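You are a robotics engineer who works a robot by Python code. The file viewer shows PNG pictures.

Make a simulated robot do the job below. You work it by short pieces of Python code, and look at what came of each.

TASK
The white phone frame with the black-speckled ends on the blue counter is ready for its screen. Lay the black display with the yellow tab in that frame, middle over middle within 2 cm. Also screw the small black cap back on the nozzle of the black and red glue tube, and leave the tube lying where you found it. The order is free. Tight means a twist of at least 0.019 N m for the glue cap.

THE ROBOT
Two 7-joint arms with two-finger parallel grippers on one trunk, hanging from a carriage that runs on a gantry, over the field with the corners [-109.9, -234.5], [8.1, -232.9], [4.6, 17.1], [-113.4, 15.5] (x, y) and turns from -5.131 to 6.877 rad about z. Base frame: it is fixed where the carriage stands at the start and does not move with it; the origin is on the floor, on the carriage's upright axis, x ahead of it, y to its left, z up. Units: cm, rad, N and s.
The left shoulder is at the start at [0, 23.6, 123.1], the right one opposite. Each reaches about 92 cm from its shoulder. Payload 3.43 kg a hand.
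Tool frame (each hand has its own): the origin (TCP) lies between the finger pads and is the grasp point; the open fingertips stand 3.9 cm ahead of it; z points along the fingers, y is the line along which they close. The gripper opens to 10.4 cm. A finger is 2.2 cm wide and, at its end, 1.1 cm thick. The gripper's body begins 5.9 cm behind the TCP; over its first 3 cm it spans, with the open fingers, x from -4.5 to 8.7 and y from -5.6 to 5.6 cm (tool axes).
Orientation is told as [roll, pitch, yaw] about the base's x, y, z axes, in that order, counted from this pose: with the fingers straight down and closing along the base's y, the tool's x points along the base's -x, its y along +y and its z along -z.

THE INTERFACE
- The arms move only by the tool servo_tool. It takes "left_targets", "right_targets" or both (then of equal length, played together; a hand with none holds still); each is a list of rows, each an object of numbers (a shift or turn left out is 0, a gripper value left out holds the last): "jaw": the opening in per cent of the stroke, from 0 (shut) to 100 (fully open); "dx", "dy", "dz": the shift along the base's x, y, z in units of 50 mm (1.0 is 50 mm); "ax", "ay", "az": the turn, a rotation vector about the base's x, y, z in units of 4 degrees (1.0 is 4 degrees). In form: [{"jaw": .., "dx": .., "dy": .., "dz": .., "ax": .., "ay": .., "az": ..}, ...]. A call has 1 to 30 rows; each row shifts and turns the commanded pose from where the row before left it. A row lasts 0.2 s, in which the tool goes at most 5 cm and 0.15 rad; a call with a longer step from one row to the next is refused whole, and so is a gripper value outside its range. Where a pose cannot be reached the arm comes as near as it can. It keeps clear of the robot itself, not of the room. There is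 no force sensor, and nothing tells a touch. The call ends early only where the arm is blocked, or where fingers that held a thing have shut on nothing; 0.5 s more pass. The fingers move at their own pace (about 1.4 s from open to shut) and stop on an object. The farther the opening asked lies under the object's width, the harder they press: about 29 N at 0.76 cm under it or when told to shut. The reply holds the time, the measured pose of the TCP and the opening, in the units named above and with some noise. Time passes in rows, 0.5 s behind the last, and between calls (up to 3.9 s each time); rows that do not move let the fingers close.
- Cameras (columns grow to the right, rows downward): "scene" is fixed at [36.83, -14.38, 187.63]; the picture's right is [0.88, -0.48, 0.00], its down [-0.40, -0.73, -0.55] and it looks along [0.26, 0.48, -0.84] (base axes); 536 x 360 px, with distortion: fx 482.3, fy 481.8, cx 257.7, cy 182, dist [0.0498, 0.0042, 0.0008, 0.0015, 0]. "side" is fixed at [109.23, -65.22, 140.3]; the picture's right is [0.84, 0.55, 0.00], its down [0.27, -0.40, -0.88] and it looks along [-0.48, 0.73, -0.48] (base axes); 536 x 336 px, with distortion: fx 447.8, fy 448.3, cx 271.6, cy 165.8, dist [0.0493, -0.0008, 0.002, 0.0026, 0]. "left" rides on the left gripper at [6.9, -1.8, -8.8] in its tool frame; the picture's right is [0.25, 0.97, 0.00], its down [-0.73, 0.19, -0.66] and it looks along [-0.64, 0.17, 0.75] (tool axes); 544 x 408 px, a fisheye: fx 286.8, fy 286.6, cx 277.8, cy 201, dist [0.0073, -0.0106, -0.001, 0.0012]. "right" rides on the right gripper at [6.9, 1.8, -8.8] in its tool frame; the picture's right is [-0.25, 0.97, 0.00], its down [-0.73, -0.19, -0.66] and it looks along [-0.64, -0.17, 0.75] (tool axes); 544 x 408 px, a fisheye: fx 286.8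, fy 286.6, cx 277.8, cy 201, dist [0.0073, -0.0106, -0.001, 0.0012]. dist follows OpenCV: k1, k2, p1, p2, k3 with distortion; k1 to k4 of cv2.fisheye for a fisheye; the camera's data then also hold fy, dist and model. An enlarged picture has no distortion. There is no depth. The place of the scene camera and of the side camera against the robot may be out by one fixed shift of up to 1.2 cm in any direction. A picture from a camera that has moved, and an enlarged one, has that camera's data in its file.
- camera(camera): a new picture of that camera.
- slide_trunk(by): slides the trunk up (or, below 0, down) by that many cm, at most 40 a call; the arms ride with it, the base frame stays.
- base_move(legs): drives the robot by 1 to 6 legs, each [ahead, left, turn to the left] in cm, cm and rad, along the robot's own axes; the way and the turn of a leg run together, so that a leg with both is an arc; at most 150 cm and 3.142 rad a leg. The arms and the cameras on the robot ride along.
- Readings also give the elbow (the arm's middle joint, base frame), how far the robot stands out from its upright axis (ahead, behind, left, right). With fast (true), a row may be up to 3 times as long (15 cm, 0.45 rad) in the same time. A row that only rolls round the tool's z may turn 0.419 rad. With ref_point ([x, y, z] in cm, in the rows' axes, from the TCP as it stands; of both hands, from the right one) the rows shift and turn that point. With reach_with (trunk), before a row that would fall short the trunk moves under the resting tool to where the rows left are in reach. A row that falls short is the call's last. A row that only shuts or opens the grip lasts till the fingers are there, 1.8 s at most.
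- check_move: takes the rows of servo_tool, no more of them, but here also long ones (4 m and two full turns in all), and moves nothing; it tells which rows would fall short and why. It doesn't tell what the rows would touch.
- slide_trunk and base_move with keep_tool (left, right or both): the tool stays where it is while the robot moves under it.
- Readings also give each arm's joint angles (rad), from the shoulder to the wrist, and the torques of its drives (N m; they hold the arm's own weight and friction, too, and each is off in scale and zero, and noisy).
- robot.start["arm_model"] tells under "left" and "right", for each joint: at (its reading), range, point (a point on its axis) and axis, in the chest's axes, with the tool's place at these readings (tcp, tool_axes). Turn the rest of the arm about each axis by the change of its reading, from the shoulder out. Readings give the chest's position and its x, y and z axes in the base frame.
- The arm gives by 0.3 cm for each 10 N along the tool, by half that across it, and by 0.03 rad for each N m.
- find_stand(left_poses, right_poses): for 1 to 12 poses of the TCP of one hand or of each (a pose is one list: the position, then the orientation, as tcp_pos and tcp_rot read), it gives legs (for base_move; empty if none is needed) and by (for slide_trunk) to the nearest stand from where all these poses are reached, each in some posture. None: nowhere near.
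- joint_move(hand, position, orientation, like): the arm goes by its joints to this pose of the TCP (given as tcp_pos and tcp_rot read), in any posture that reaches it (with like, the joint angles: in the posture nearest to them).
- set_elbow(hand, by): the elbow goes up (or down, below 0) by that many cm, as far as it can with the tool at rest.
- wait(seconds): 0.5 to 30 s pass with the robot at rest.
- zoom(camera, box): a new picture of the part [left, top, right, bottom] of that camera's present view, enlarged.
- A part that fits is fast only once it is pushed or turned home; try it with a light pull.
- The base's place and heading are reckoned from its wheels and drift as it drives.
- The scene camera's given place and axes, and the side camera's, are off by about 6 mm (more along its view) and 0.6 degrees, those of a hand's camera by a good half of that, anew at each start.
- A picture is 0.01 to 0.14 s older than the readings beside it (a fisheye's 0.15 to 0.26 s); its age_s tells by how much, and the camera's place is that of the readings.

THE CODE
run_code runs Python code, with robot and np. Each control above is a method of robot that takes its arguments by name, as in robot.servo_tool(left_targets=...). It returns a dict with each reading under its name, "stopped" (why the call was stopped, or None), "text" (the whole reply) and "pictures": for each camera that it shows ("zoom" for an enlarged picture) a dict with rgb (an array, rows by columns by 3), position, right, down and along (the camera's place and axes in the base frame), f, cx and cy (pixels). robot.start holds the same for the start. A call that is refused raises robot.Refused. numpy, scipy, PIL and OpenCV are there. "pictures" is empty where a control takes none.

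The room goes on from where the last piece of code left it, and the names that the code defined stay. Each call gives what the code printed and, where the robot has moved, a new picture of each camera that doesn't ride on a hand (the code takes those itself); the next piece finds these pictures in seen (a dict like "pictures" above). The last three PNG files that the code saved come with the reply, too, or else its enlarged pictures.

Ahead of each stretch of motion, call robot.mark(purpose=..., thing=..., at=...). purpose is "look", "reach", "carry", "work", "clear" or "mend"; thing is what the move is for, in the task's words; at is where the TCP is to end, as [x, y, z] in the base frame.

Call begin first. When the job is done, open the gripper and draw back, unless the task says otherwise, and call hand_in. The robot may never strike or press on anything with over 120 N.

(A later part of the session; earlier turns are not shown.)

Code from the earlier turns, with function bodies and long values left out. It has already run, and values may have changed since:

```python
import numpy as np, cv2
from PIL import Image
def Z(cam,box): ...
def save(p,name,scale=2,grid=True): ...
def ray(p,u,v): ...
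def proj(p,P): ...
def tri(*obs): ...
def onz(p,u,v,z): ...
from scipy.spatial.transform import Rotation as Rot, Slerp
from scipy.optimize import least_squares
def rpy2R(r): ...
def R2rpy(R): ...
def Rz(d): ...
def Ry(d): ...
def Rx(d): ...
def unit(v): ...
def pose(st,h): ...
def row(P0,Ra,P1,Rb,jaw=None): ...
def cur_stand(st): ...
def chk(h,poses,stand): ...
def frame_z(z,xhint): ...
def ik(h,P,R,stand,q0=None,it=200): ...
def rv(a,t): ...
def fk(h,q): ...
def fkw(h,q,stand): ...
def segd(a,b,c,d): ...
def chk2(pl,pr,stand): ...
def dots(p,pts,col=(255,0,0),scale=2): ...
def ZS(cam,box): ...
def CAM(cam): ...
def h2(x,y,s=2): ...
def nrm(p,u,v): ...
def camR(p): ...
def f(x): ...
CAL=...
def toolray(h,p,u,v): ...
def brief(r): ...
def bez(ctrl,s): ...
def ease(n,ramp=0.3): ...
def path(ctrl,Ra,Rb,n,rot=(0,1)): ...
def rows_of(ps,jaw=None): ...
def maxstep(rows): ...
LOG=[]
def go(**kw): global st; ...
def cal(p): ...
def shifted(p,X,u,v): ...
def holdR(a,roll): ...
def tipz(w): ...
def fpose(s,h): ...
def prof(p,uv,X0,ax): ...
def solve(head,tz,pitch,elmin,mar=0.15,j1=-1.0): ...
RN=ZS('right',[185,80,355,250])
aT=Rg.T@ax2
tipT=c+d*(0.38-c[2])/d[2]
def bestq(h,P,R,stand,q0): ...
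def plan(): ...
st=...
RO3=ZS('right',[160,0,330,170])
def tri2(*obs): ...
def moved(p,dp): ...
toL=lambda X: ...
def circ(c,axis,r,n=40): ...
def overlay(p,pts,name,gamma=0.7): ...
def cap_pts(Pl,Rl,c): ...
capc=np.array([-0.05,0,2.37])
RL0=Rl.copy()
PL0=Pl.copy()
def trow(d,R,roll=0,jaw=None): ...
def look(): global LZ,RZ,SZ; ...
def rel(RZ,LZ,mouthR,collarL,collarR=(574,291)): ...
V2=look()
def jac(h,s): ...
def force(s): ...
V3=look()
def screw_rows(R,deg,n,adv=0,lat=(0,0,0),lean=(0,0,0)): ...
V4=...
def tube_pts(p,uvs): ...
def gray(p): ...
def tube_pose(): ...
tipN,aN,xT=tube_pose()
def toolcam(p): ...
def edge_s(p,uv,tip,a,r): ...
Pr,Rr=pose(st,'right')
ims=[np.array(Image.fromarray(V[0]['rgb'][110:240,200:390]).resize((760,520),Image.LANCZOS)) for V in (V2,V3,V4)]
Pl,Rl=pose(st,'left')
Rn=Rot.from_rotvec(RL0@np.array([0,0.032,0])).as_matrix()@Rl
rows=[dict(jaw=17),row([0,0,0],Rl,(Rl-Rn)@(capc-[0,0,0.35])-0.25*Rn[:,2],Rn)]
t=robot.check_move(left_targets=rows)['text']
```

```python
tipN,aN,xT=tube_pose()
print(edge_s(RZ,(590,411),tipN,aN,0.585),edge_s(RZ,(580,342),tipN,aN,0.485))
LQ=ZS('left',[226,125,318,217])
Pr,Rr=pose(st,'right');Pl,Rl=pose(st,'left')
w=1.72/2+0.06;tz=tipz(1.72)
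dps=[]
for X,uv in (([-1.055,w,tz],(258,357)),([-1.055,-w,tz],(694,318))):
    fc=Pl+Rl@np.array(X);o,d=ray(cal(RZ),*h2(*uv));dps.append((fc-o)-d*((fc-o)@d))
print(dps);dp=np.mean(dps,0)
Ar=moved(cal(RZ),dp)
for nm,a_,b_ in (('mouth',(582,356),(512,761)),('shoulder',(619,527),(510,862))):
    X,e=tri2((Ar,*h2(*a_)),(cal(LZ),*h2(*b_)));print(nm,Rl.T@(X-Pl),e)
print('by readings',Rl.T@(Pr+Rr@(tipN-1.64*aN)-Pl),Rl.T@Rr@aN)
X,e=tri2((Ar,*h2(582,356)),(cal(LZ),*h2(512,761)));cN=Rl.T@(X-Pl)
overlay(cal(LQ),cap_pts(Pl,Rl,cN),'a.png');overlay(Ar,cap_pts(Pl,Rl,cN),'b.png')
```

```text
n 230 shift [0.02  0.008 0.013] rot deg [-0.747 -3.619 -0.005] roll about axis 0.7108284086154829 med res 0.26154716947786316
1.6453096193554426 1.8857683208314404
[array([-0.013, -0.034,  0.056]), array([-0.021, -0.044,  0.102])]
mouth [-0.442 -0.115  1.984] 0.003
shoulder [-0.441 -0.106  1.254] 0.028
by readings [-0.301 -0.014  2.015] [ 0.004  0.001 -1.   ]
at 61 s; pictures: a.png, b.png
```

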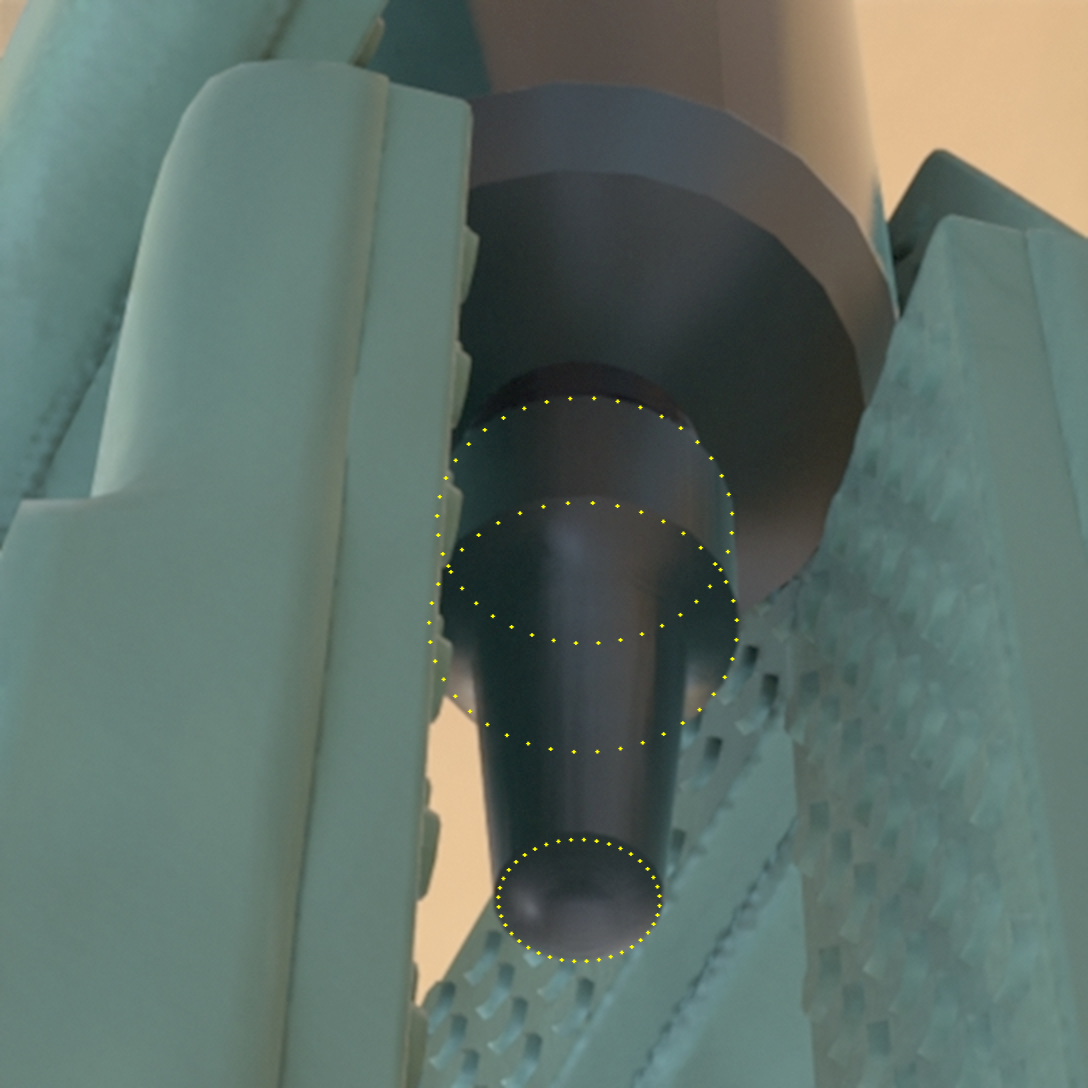

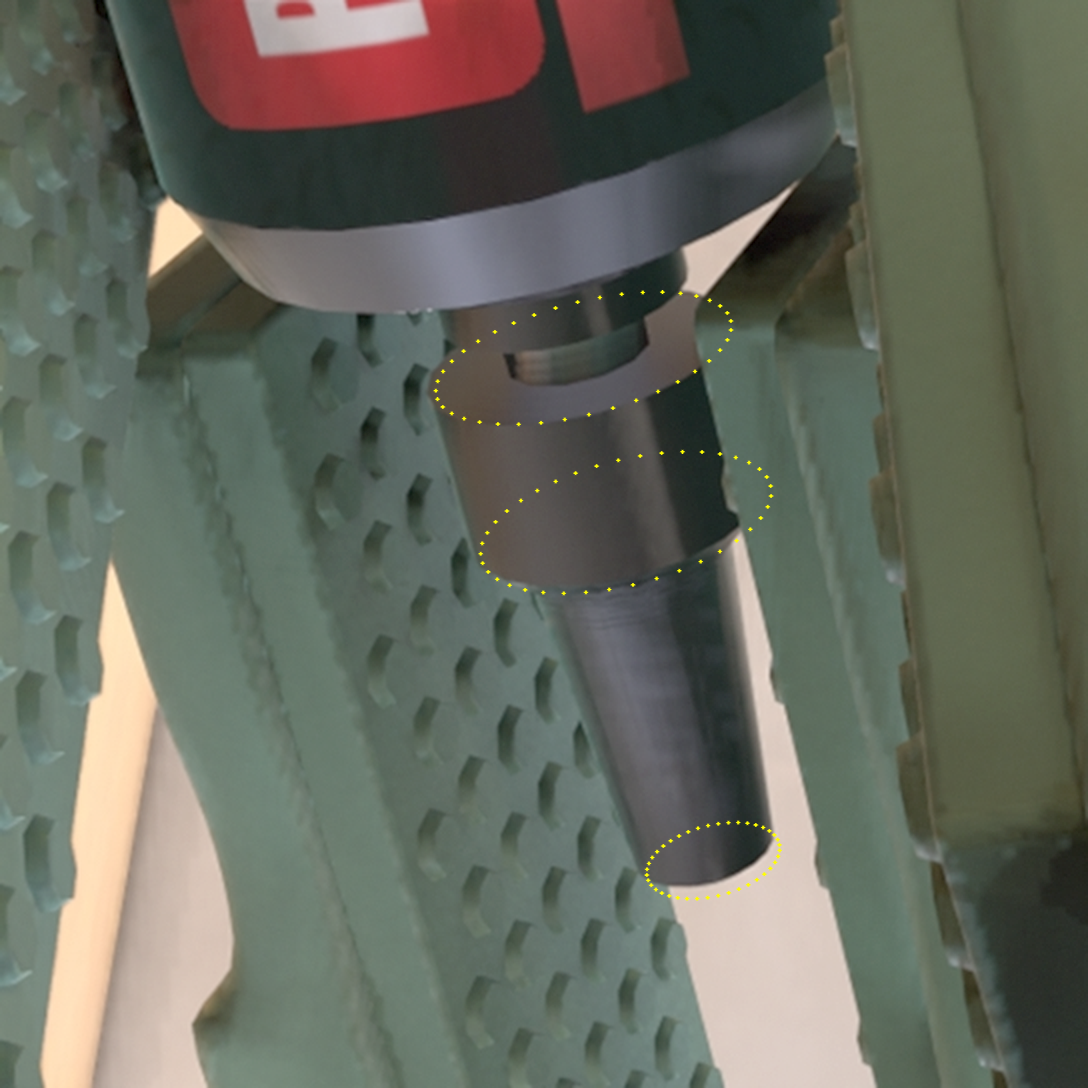

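```python
go(left_targets=[trow(d,Rl) for d in ([-0.22,-0.06,-0.2],[-0.22,-0.06,-0.2])])
V6=look()
```

```text
t 62.0 stopped None
left [52.36, 57.83, 96.94] [0.101, -0.7, 0.463] w 1.72 q [-0.885, 0.841, 0.216, 0.752, 2.635, 1.316, 2.859] tq [0.21, 24.0, 18.82, 11.5, -0.15, -0.59, -0.05] elb [7.0, 34.27, 107.93]
right [55.37, 59.51, 94.47] [-0.324, -0.527, -2.693] w 2.99 q [0.452, 0.511, 0.74, 0.532, 2.409, 2.88, -0.606] tq [1.12, 27.42, 21.55, 12.76, 0.5, 0.5, 0.19] elb [42.73, 29.05, 107.7]
chest [4.18, 16.75, 123.46] [3.71, 16.95, 1.31]
at 62 s; pictures: scene, side, a.png, b.png, c.png
```

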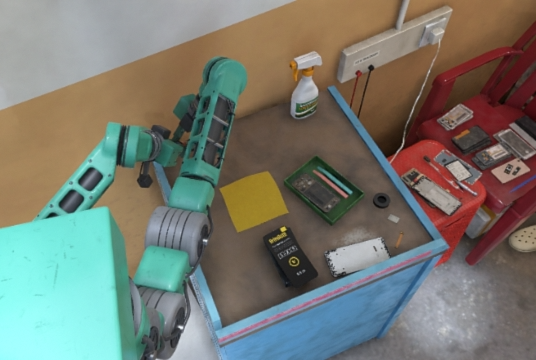

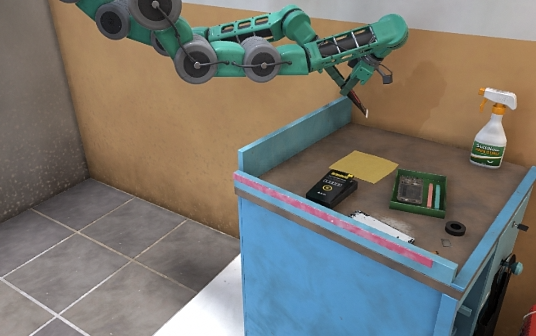

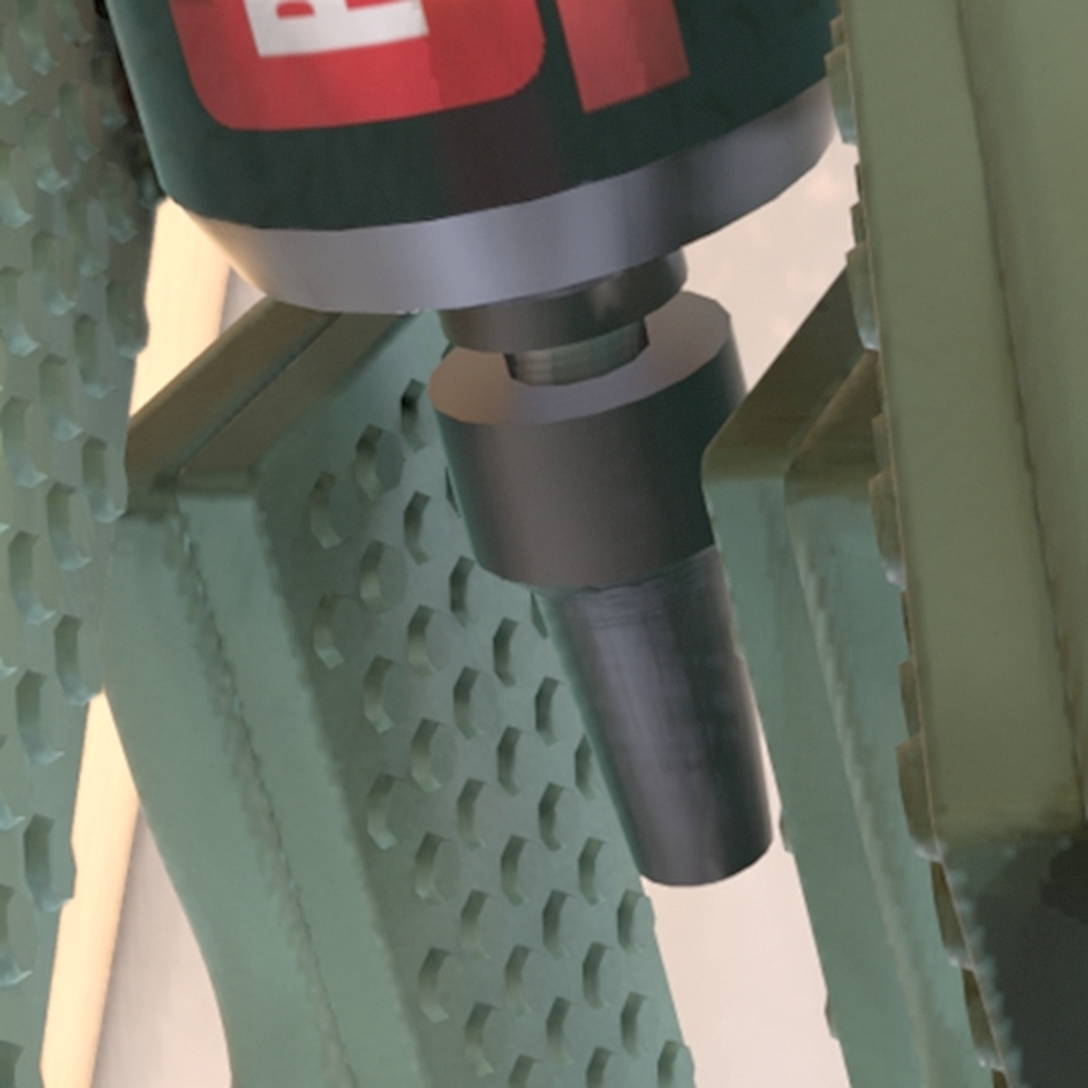

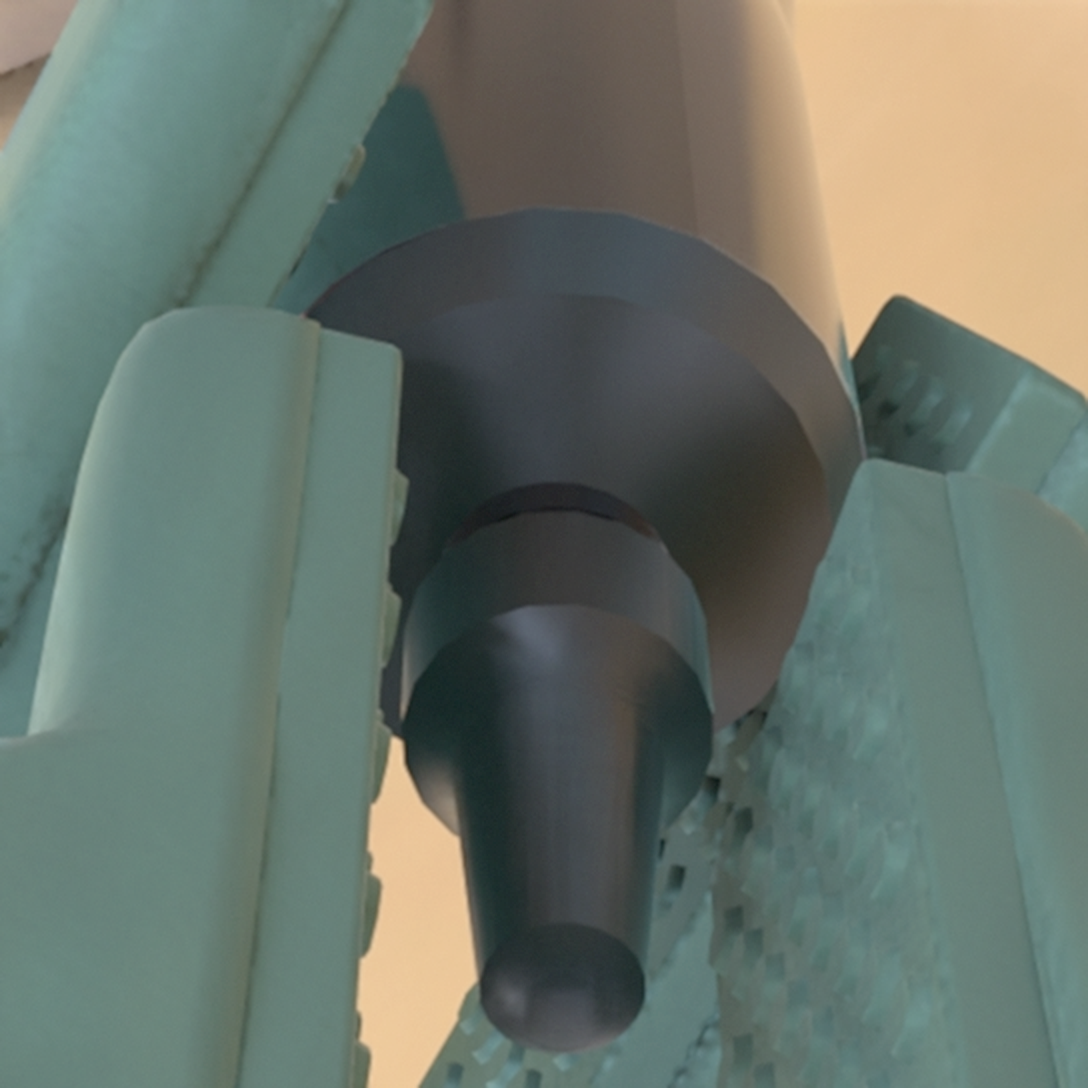

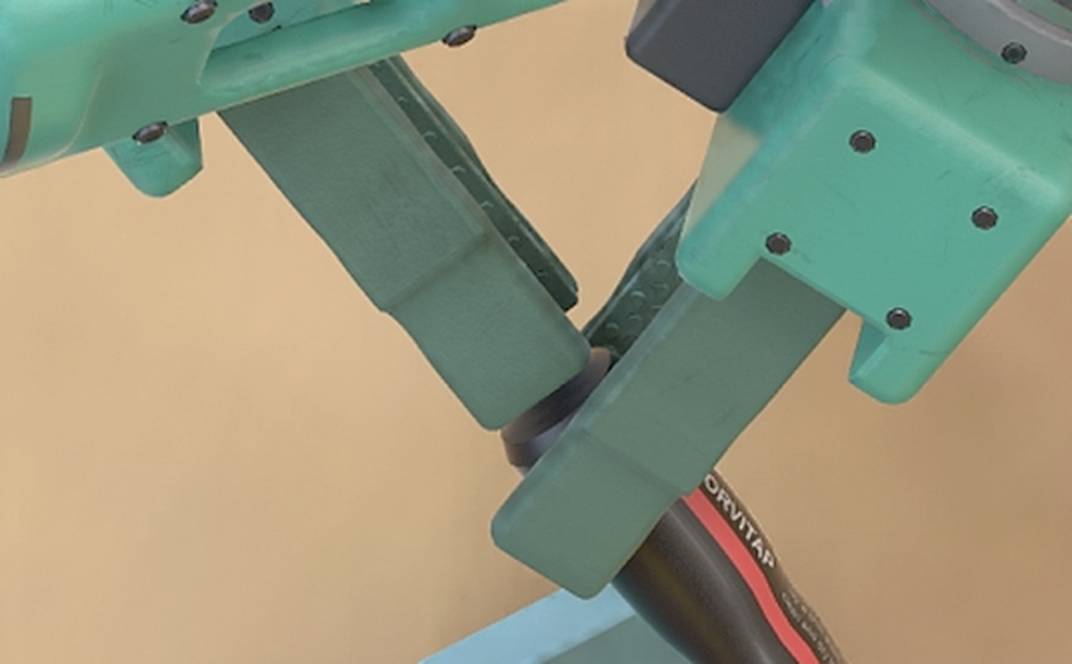

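```python
Pl,Rl=pose(st,'left')
def rollrow(R,dg,adv=0):
    w=R[:,2]*dg/4;r=dict(ax=float(w[0]),ay=float(w[1]),az=float(w[2]))
    if adv:d=R[:,2]*adv/5;r.update(dx=float(d[0]),dy=float(d[1]),dz=float(d[2]))
    return r
rows=[trow([-0.02,-0.03,0],Rl,0,8.2),dict(dz=0),dict(dz=0),dict(dz=0),dict(dz=0),rollrow(Rl,8,0.07)]+[rollrow(Rl,15)]*21+[rollrow(Rl,8,0.07)]
t=robot.check_move(left_targets=rows)['text'];print(t)
if t.startswith('every'):
    go(left_targets=rows)
    V7=look();force(st);print(st['text'][-330:-200]);tipN,aN,xT=tube_pose()
```

```text
every row is in reach
t 68.5 stopped None
left [52.49, 58.03, 96.86] [-0.307, -0.648, 1.103] w 1.03 q [-0.887, 0.768, 0.543, 0.407, 2.665, 1.204, -2.869] tq [0.3, 23.02, 18.38, 11.34, 0.25, -0.52, -0.06] elb [6.88, 34.24, 111.88]
right [55.36, 59.48, 94.41] [-0.323, -0.525, -2.689] w 2.99 q [0.452, 0.51, 0.74, 0.532, 2.409, 2.878, -0.607] tq [0.56, 29.19, 21.96, 13.41, 0.78, 0.66, 0.22] elb [43.03, 29.31, 107.89]
chest [4.17, 16.75, 123.46] [3.71, 16.95, 1.31]
force on tube in first left frame [-1.484  2.603  0.963] res [-0.117  0.256 -0.055 -0.042  0.031 -0.031 -0.032]
t_elbow: [43.03, 29.31, 107.89]
left joints allow a turn about the tool's z of: [0.175, -5.934]
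trunk travel left (down, up): [-24
n 229 shift [0.016 0.015 0.074] rot deg [-1.713 -6.467  0.422] roll about axis 1.5060035388956368 med res 1.0920046116376603
at 68 s; pictures: scene, side, a.png, b.png, c.png
```

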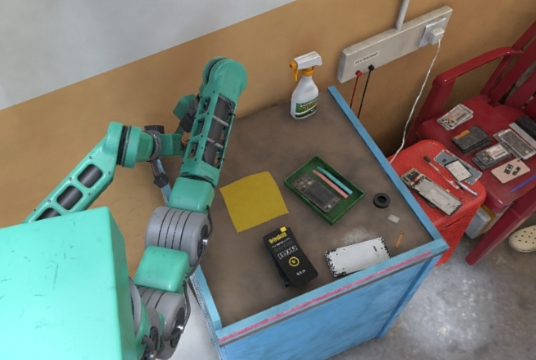

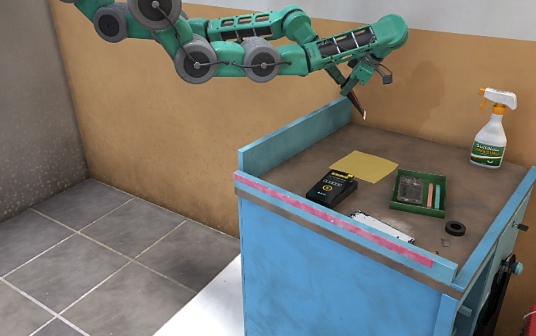

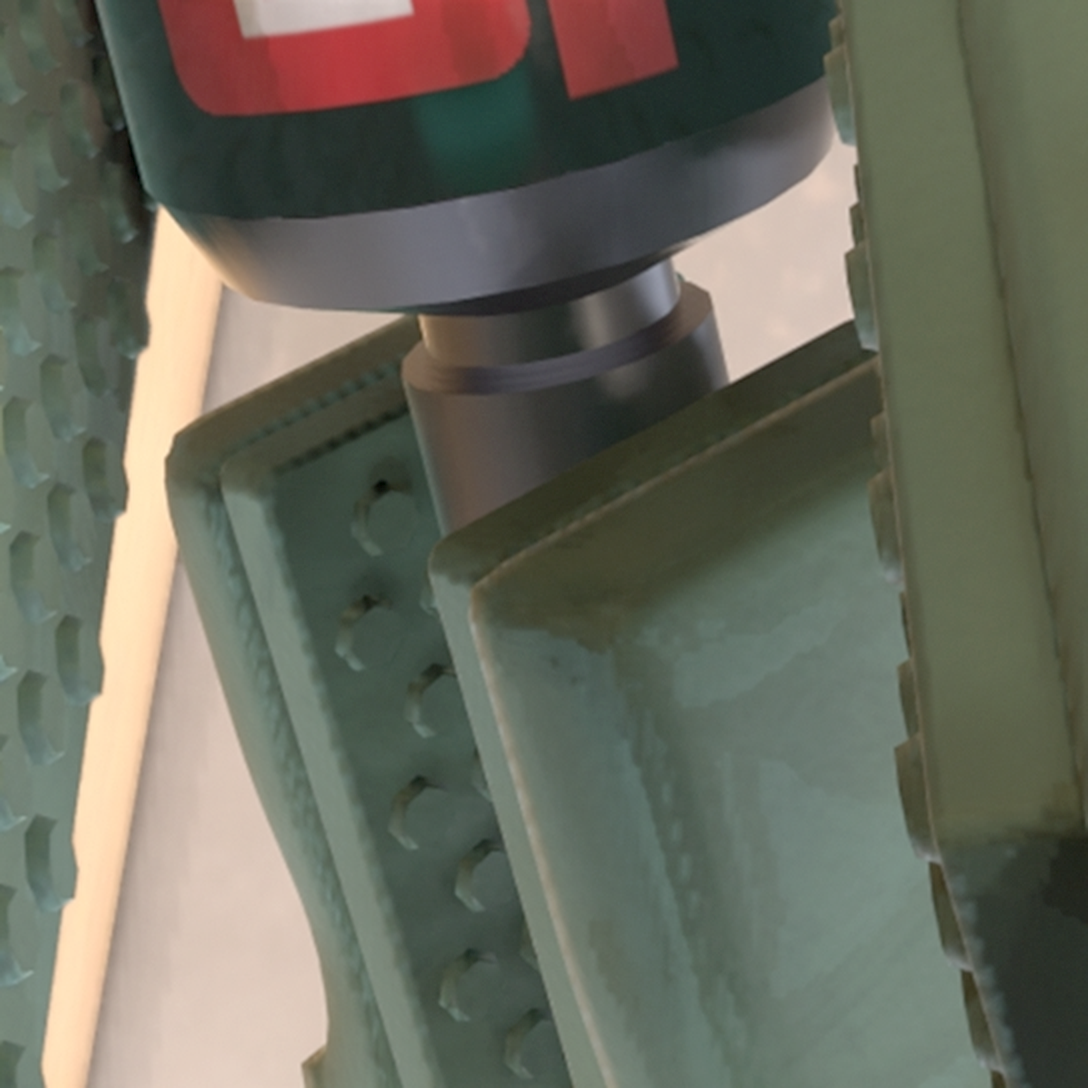

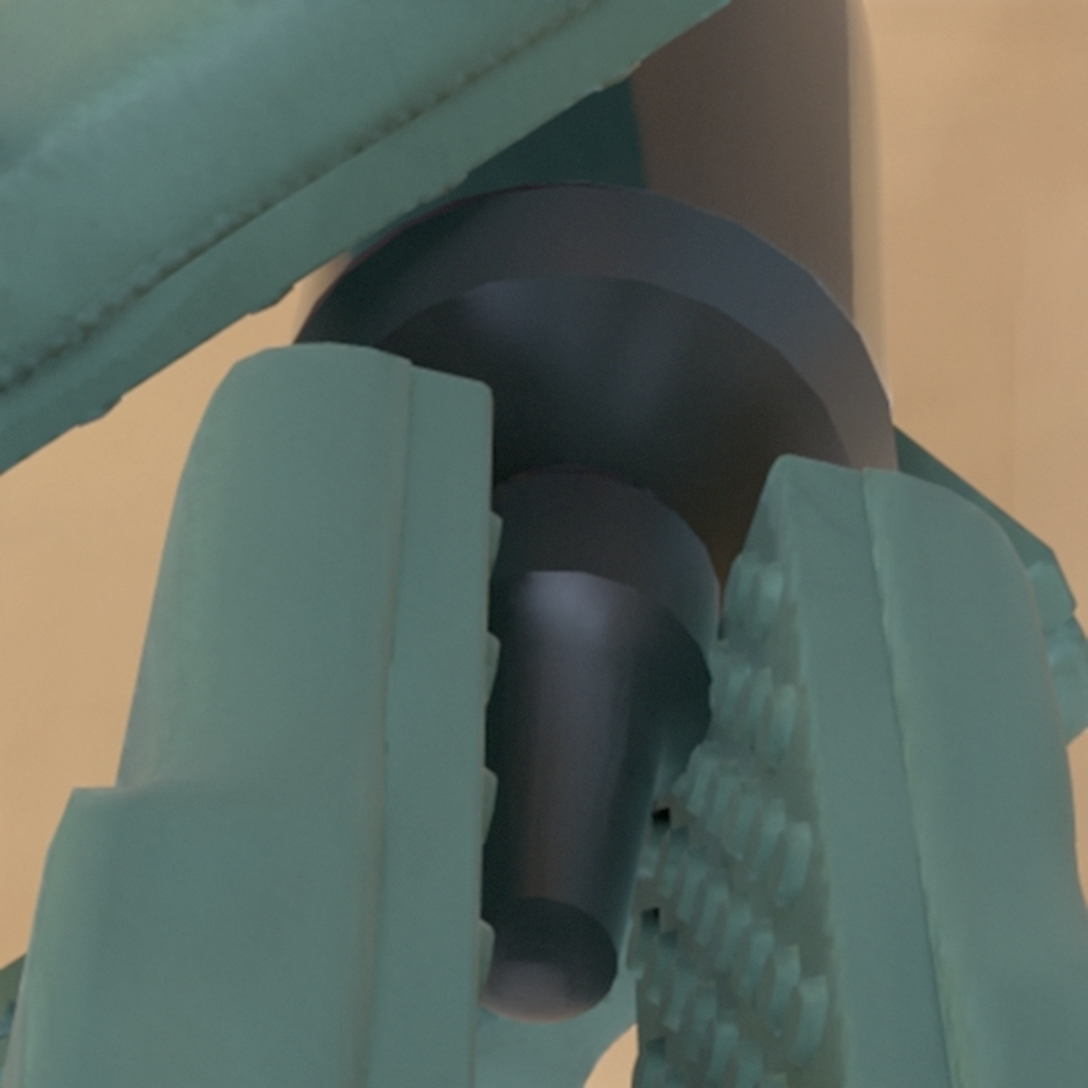

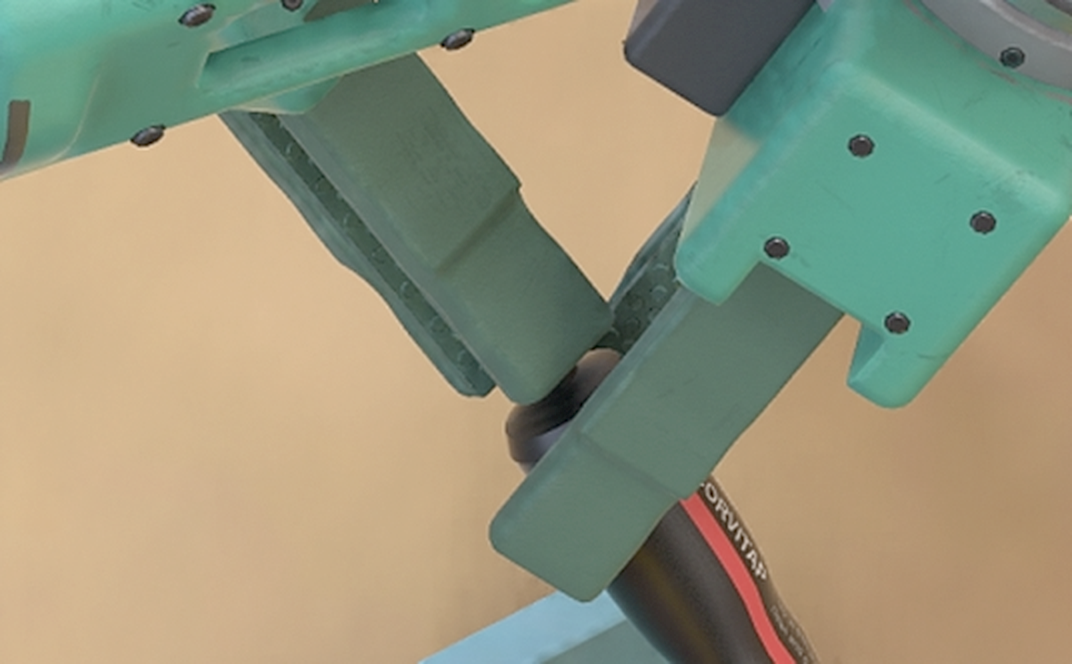

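```python
def tube_pose(x0=None):
    global xT
    c,Rc=CAL['right'];piv=tipT-4.8*aT
    f=lambda p:cv2.normalize(cv2.GaussianBlur(gray(p).astype(np.float32),(0,0),1)-cv2.GaussianBlur(gray(p).astype(np.float32),(0,0),6),None,0,255,cv2.NORM_MINMAX).astype(np.uint8)
    curs=[(ref,ZS('right',box)) for ref,box in ((RO3,[160,0,330,170]),(RN,[185,80,355,250]))]
    x=xT.copy()
    for it in range(2):
        obs=[]
        for ref,cur in curs:
            p0=cv2.goodFeaturesToTrack(gray(ref),150,0.12,8)[:,0];X=tube_pts(ref,p0);k=np.isfinite(X).all(1);p0,X=p0[k],X[k]
            pr=proj(toolcam(cur),Rot.from_rotvec(x[3:]).apply(X-piv)+piv+x[:3]);A,B=f(ref),f(cur)
            for a,b,Xi in zip(p0,pr,X):
                if min(*a,*b)<16 or max(*a,*b)>527: continue
                m=cv2.matchTemplate(cv2.getRectSubPix(B,(29,29),(float(b[0]),float(b[1]))),cv2.getRectSubPix(A,(17,17),(float(a[0]),float(a[1]))),cv2.TM_CCOEFF_NORMED)
                _,mx,_,(i,j)=cv2.minMaxLoc(m)
                if mx>0.85 and 0<i<12 and 0<j<12:
                    du=i-6+0.5*(m[j,i-1]-m[j,i+1])/(m[j,i-1]-2*mx+m[j,i+1]);dv=j-6+0.5*(m[j-1,i]-m[j+1,i])/(m[j-1,i]-2*mx+m[j+1,i])
                    obs.append((Xi,nrm(cur,b[0]+du,b[1]+dv)))
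        X=np.array([o[0] for o in obs]);Dn=np.array([o[1] for o in obs])
        def g(x):
            Y=(Rot.from_rotvec(x[3:]).apply(X-piv)+piv+x[:3]-c)@Rc;return ((Y/np.linalg.norm(Y,axis=1)[:,None]-Dn)/0.0006).ravel()
        s=least_squares(g,x,loss='soft_l1');x=s.x
    Rr_=Rot.from_rotvec(x[3:])
    print('n',len(X),'shift',x[:3],'rot deg',np.degrees(x[3:]),'roll about axis',np.degrees(x[3:]@aT),'med res',np.median(np.abs(s.fun)))
    return Rr_.apply(tipT-piv)+piv+x[:3],Rr_.apply(aT),x
tipN,aN,xT=tube_pose()
print(edge_s(RZ,(570,382),tipN,aN,0.585),edge_s(RZ,(562,355),tipN,aN,0.485))
overlay(toolcam(RZ),np.r_[circ(tipN-1.885*aN,aN,0.485),circ(tipN-1.81*aN,aN,0.585),circ(tipN-2.38*aN,aN,1.155),circ(tipN-2.78*aN,aN,1.37)],'a.png')
Pr,Rr=pose(st,'right');Pl,Rl=pose(st,'left');print('tube axis in first frame',RL0.T@Rr@aN,RL0.T@-Rl[:,2])
print('mouth by readings',Rl.T@(Pr+Rr@(tipN-1.81*aN)-Pl))
for s_ in LOG[-8:]: print(RL0.T@(pose(s_,'left')[0]+pose(s_,'left')[1][:,2]*2.1-PL0))
```

```text
n 218 shift [0.029 0.022 0.003] rot deg [-1.343 -7.907  0.274] roll about axis 1.1928088397748342 med res 0.36599647766664967
1.817597205098103 1.8941908324397738
tube axis in first frame [-0.137 -0.031 -0.99 ] [-0.066 -0.017 -0.998]
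mouth by readings [0.141 0.063 2.515]
[-0.   0.   2.1]
[0.048 0.075 4.494]
[-0.068 -0.166  5.301]
[-0.193 -0.2    5.382]
[-0.26  -0.114  5.58 ]
[ 0.124 -0.021  5.65 ]
[-0.438 -0.207  5.194]
[-0.53  -0.1    5.404]
at 68 s; pictures: a.png
```

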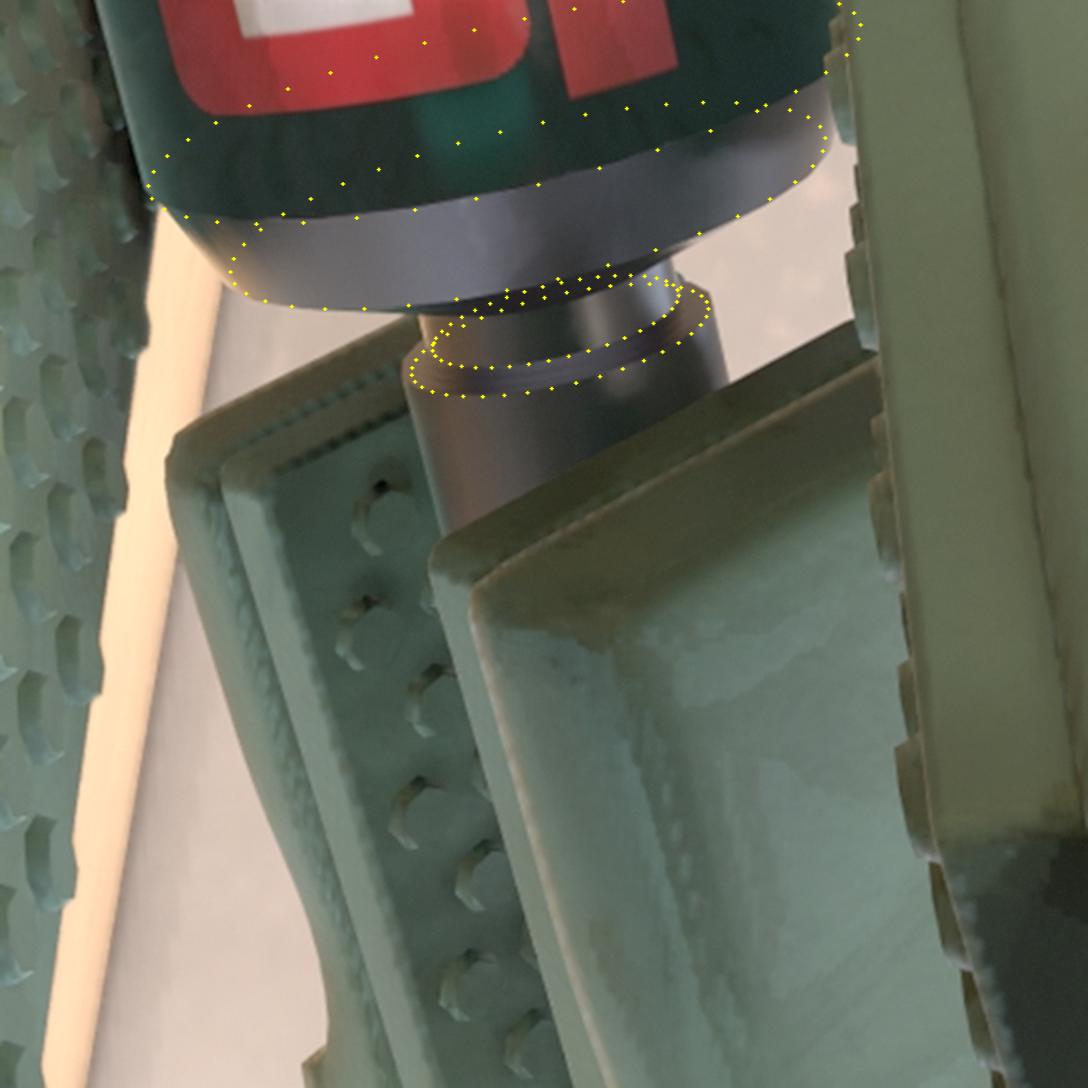

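```python
Rn=Rot.from_rotvec(RL0@np.array([-0.012,0.066,0])).as_matrix()@Rl
rows=[dict(jaw=24),row([0,0,0],Rl,(Rl-Rn)@np.array([0,0,2.1])-0.45*Rn[:,2]+RL0@np.array([-0.18,0.03,0]),Rn)]
rows+=[rollrow(Rn,-dg) for dg in [14]+[23]*12+[14]]
t=robot.check_move(left_targets=rows+[trow([0,0,0.6],Rn)]+[rollrow(Rn,60)]*5)['text'];print(t)
if t.startswith('every'):
    go(left_targets=rows)
    V8=look();force(st);print(st['text'][-330:-200]);tipN,aN,xT=tube_pose()
```

```text
left hand would fall short: row 5, 6, 7, 8, 9, 10, 11, 12, 13, 14, 15, 16, 17, 18, 19, 20, 21, 22 (row 5: the arm would meet the other arm; short by 0.0 cm and 0.122 rad; another posture of the arm reaches the last pose; with reach_with the robot looks for a place from which the rows are in reach)
at 68 s; pictures: scene, side
```

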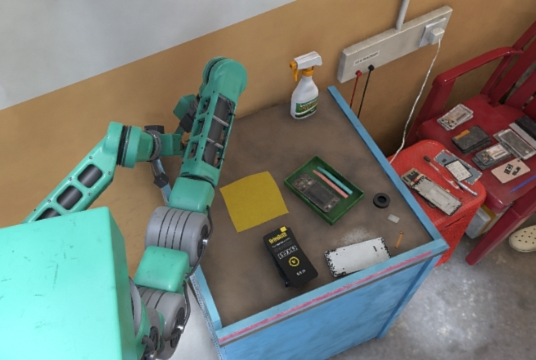

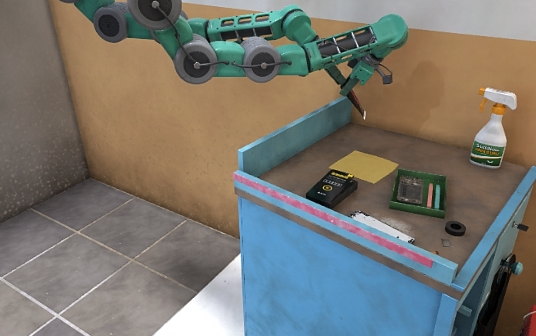

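```python
for jaw,lean,back,dx in ((24,0,0.45,0.1),(24,0,0.8,0.1),(24,0.03,0.8,-0.18),(17,0.066,0.45,-0.18),(24,0.066,1.2,-0.18)):
    Rn=Rot.from_rotvec(RL0@np.array([-0.18*lean,lean,0])).as_matrix()@Rl
    rows=[dict(jaw=jaw),row([0,0,0],Rl,(Rl-Rn)@np.array([0,0,2.1])-back*Rn[:,2]+RL0@np.array([dx,0.03,0]),Rn)]
    rows+=[rollrow(Rn,-dg) for dg in [14]+[23]*12+[14]]
    print(jaw,lean,back,dx,robot.check_move(left_targets=rows+[trow([0,0,back+0.15],Rn,0,16),dict(jaw=8.2)]+[rollrow(Rn,30)]*10)['text'][:200])
```

```text
24 0 0.45 0.1 every row is in reach
24 0 0.8 0.1 left hand would fall short: row 6, 7, 8, 9, 10, 11, 12, 13, 14, 15, 16, 17, 18, 19, 20, 21, 22, 23, 24, 25, 26 (row 6: the arm would meet the other arm; short by 0.0 cm and 0.122 rad; another posture 
24 0.03 0.8 -0.18 left hand would fall short: row 6, 7, 8, 9, 10, 11, 12, 13, 14, 15, 16, 17, 18, 19, 20, 21, 22, 23, 24, 25, 26, 27 (row 6: the arm would meet the other arm; short by 0.0 cm and 0.436 rad; another post
17 0.066 0.45 -0.18 left hand would fall short: row 5, 6, 7, 8, 9, 10, 11, 12, 13, 14, 15, 16, 17, 18, 19, 20, 21, 22, 23, 24, 25, 26, 27 (row 5: the arm would meet the other arm; short by 0.0 cm and 0.122 rad; another p
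24 0.066 1.2 -0.18 left hand would fall short: row 5, 6, 7, 8, 9, 10, 11, 12, 13, 14, 15, 16, 17, 18, 19, 20, 21, 22, 23, 24, 25, 26, 27 (row 5: the arm would meet the other arm; short by 0.0 cm and 0.227 rad; another p
at 68 s; pictures: scene, side
```

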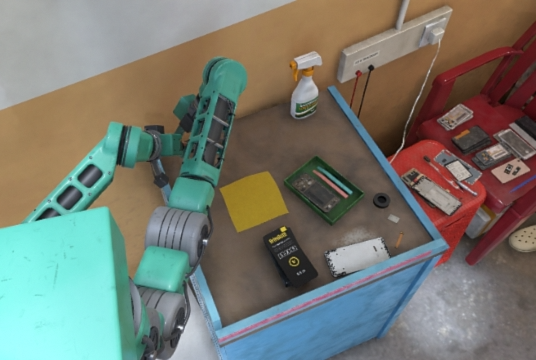

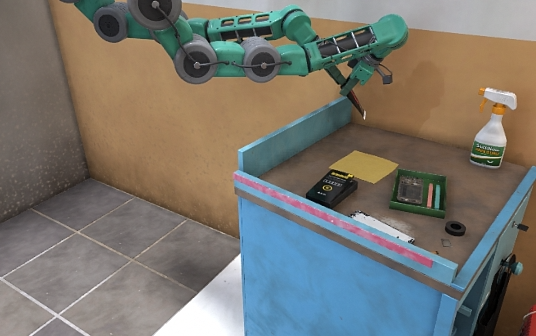

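```python
rows=[row([0,0,0],Rl,RL0@np.array([0.17,0.07,0]),Rl)]*2+[dict(dz=0),dict(jaw=24),row([0,0,0],Rl,-0.4*Rl[:,2]+RL0@np.array([-0.15,0.0,0]),Rl)]
rows+=[rollrow(Rl,-dg) for dg in [14]+[23.3]*13+[14]]
t=robot.check_move(left_targets=rows)['text'];print(t)
if t.startswith('every'):
    go(left_targets=rows)
    V8=look();force(st);print(st['text'][-330:-200])
    xT[4]=np.radians(-5.5);tipN,aN,xT=tube_pose()
```

```text
every row is in reach
t 73.3 stopped None
left [52.2, 57.82, 96.93] [0.101, -0.702, 0.462] w 2.49 q [-0.885, 0.831, 0.199, 0.792, 2.632, 1.33, 2.852] tq [0.55, 23.52, 18.24, 11.91, -0.07, -0.68, 0.01] elb [6.46, 34.2, 107.56]
right [55.37, 59.53, 94.47] [-0.325, -0.525, -2.693] w 2.99 q [0.452, 0.511, 0.74, 0.532, 2.409, 2.88, -0.606] tq [1.01, 27.38, 21.46, 12.38, 0.54, 0.52, 0.19] elb [43.09, 28.97, 107.83]
chest [4.18, 16.76, 123.46] [3.71, 16.95, 1.31]
force on tube in first left frame [0.939 0.518 0.176] res [ 0.098 -0.068  0.429 -0.343  0.023 -0.014  0.005]
: [43.09, 28.97, 107.83]
left joints allow a turn about the tool's z of: [5.934, -0.175]
trunk travel left (down, up): [-24.8, 39.
n 223 shift [0.024 0.012 0.014] rot deg [-1.283 -4.339 -0.132] roll about axis 1.2587410904465506 med res 0.26536620027458235
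at 73 s; pictures: scene, side, a.png, b.png, c.png
```

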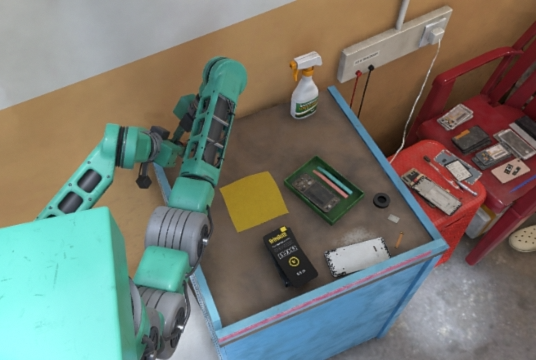

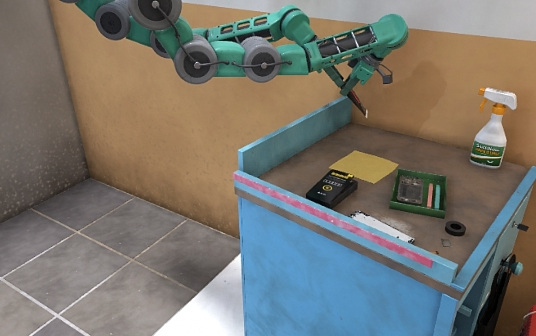

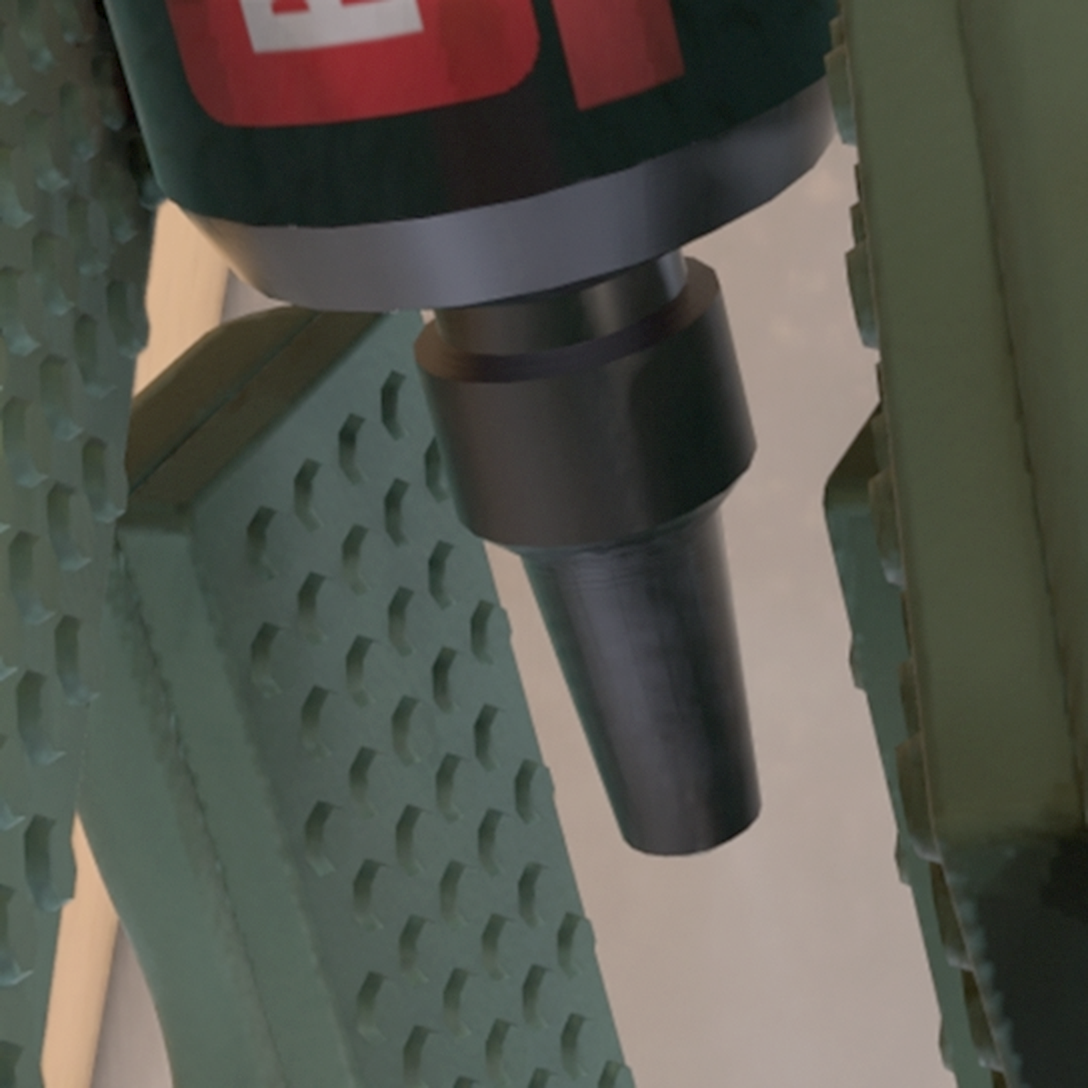

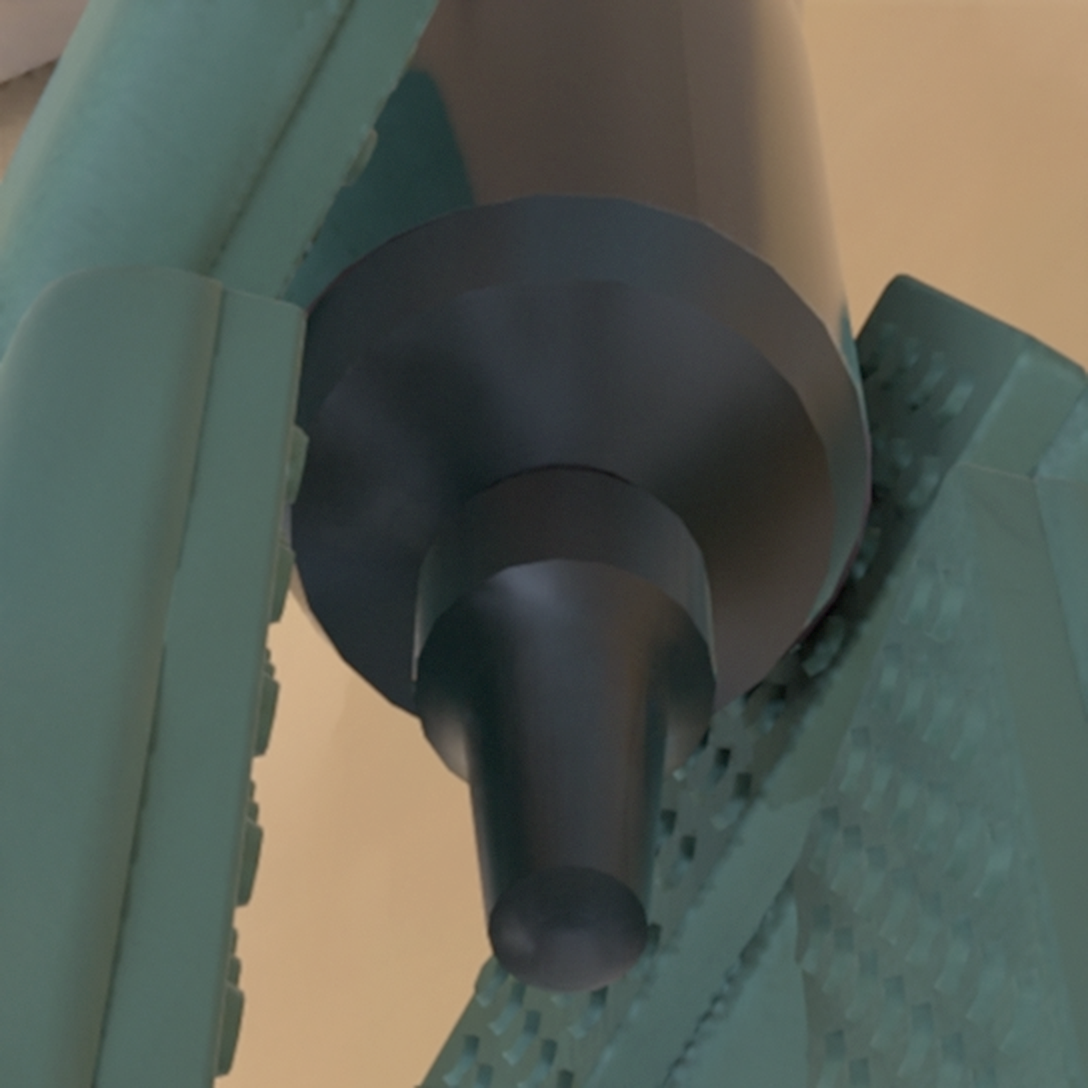

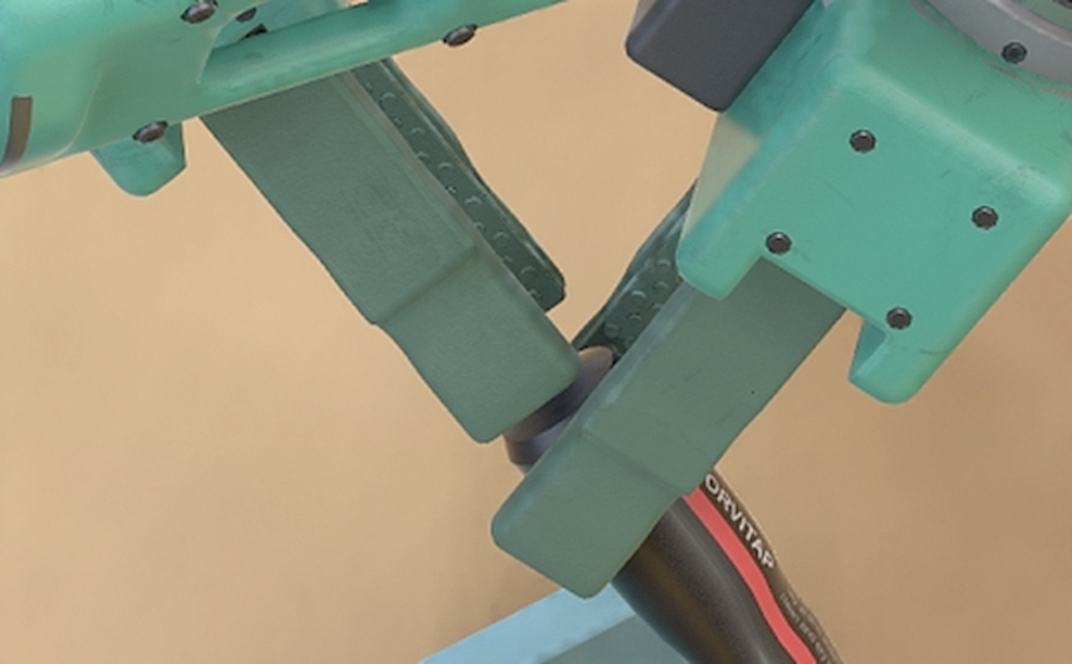

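```python
print(edge_s(RZ,(575,374),tipN,aN,0.585),edge_s(RZ,(570,346),tipN,aN,0.485))
Pr,Rr=pose(st,'right');Pl,Rl=pose(st,'left')
w=2.49/2+0.06;tz=tipz(2.49);dps=[]
for X,uv in (([-1.055,w,tz],(190,525)),([-1.055,-w,tz],(823,499))):
    fc=Pl+Rl@np.array(X);o,d=ray(cal(RZ),*h2(*uv));dps.append((fc-o)-d*((fc-o)@d))
print(dps);dp=np.mean(dps,0);Ar=moved(cal(RZ),dp)
for nm,a_,b_ in (('mouth',(568,316),(565,592)),('top',(691,822),(568,927))):
    X,e=tri2((Ar,*h2(*a_)),(cal(LZ),*h2(*b_)));print(nm,Rl.T@(X-Pl),e)
print('by readings',Rl.T@(Pr+Rr@(tipN-1.82*aN)-Pl),Rl.T@Rr@aN)
```

```text
1.8093631372466403 1.8845628733473758
[array([-0.002, -0.019,  0.007]), array([ 0.   , -0.036,  0.023])]
mouth [-0.106  0.013  2.829] 0.012
top [-0.145  0.028  0.573] 0.016
by readings [0.06  0.121 2.783] [-0.01  -0.003 -1.   ]
at 73 s; pictures: none, as the robot has not moved
```

```python
rows=[trow([-0.06,0.0,0.25],Rl,0,15),trow([-0.05,0.0,0.25],Rl),dict(dz=0),dict(jaw=8.2),dict(dz=0),dict(dz=0),rollrow(Rl,8,0.05)]+[rollrow(Rl,14.5)]*12+[rollrow(Rl,8,0.03)]
t=robot.check_move(left_targets=rows+[rollrow(Rl,45)])['text'];print(t)
if t.startswith('every'):
    go(left_targets=rows)
    V9=look();force(st);tipN,aN,xT=tube_pose()
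```

```text
every row is in reach
t 78.3 stopped None
left [52.29, 58.01, 96.65] [-0.243, 0.672, -2.905] w 1.13 q [-0.885, 0.796, 0.36, 0.616, 2.651, 1.269, -0.438] tq [2.27, 23.16, 16.97, 10.44, -0.39, -0.85, -0.11] elb [6.71, 34.4, 108.87]
right [55.35, 59.36, 94.36] [-0.324, -0.524, -2.696] w 2.99 q [0.452, 0.51, 0.735, 0.539, 2.412, 2.876, -0.6] tq [2.15, 28.97, 22.53, 13.44, 0.74, 0.62, 0.17] elb [42.83, 29.32, 107.83]
chest [4.16, 16.75, 123.46] [3.71, 16.95, 1.31]
force on tube in first left frame [-1.96  -0.544 -1.484] res [ 0.363 -0.255  0.026 -0.234  0.108 -0.065 -0.011]
n 223 shift [0.021 0.01  0.017] rot deg [-1.267 -3.628 -0.086] roll about axis 1.2313254747057778 med res 0.25743074520005277
at 78 s; pictures: scene, side, a.png, b.png, c.png
```

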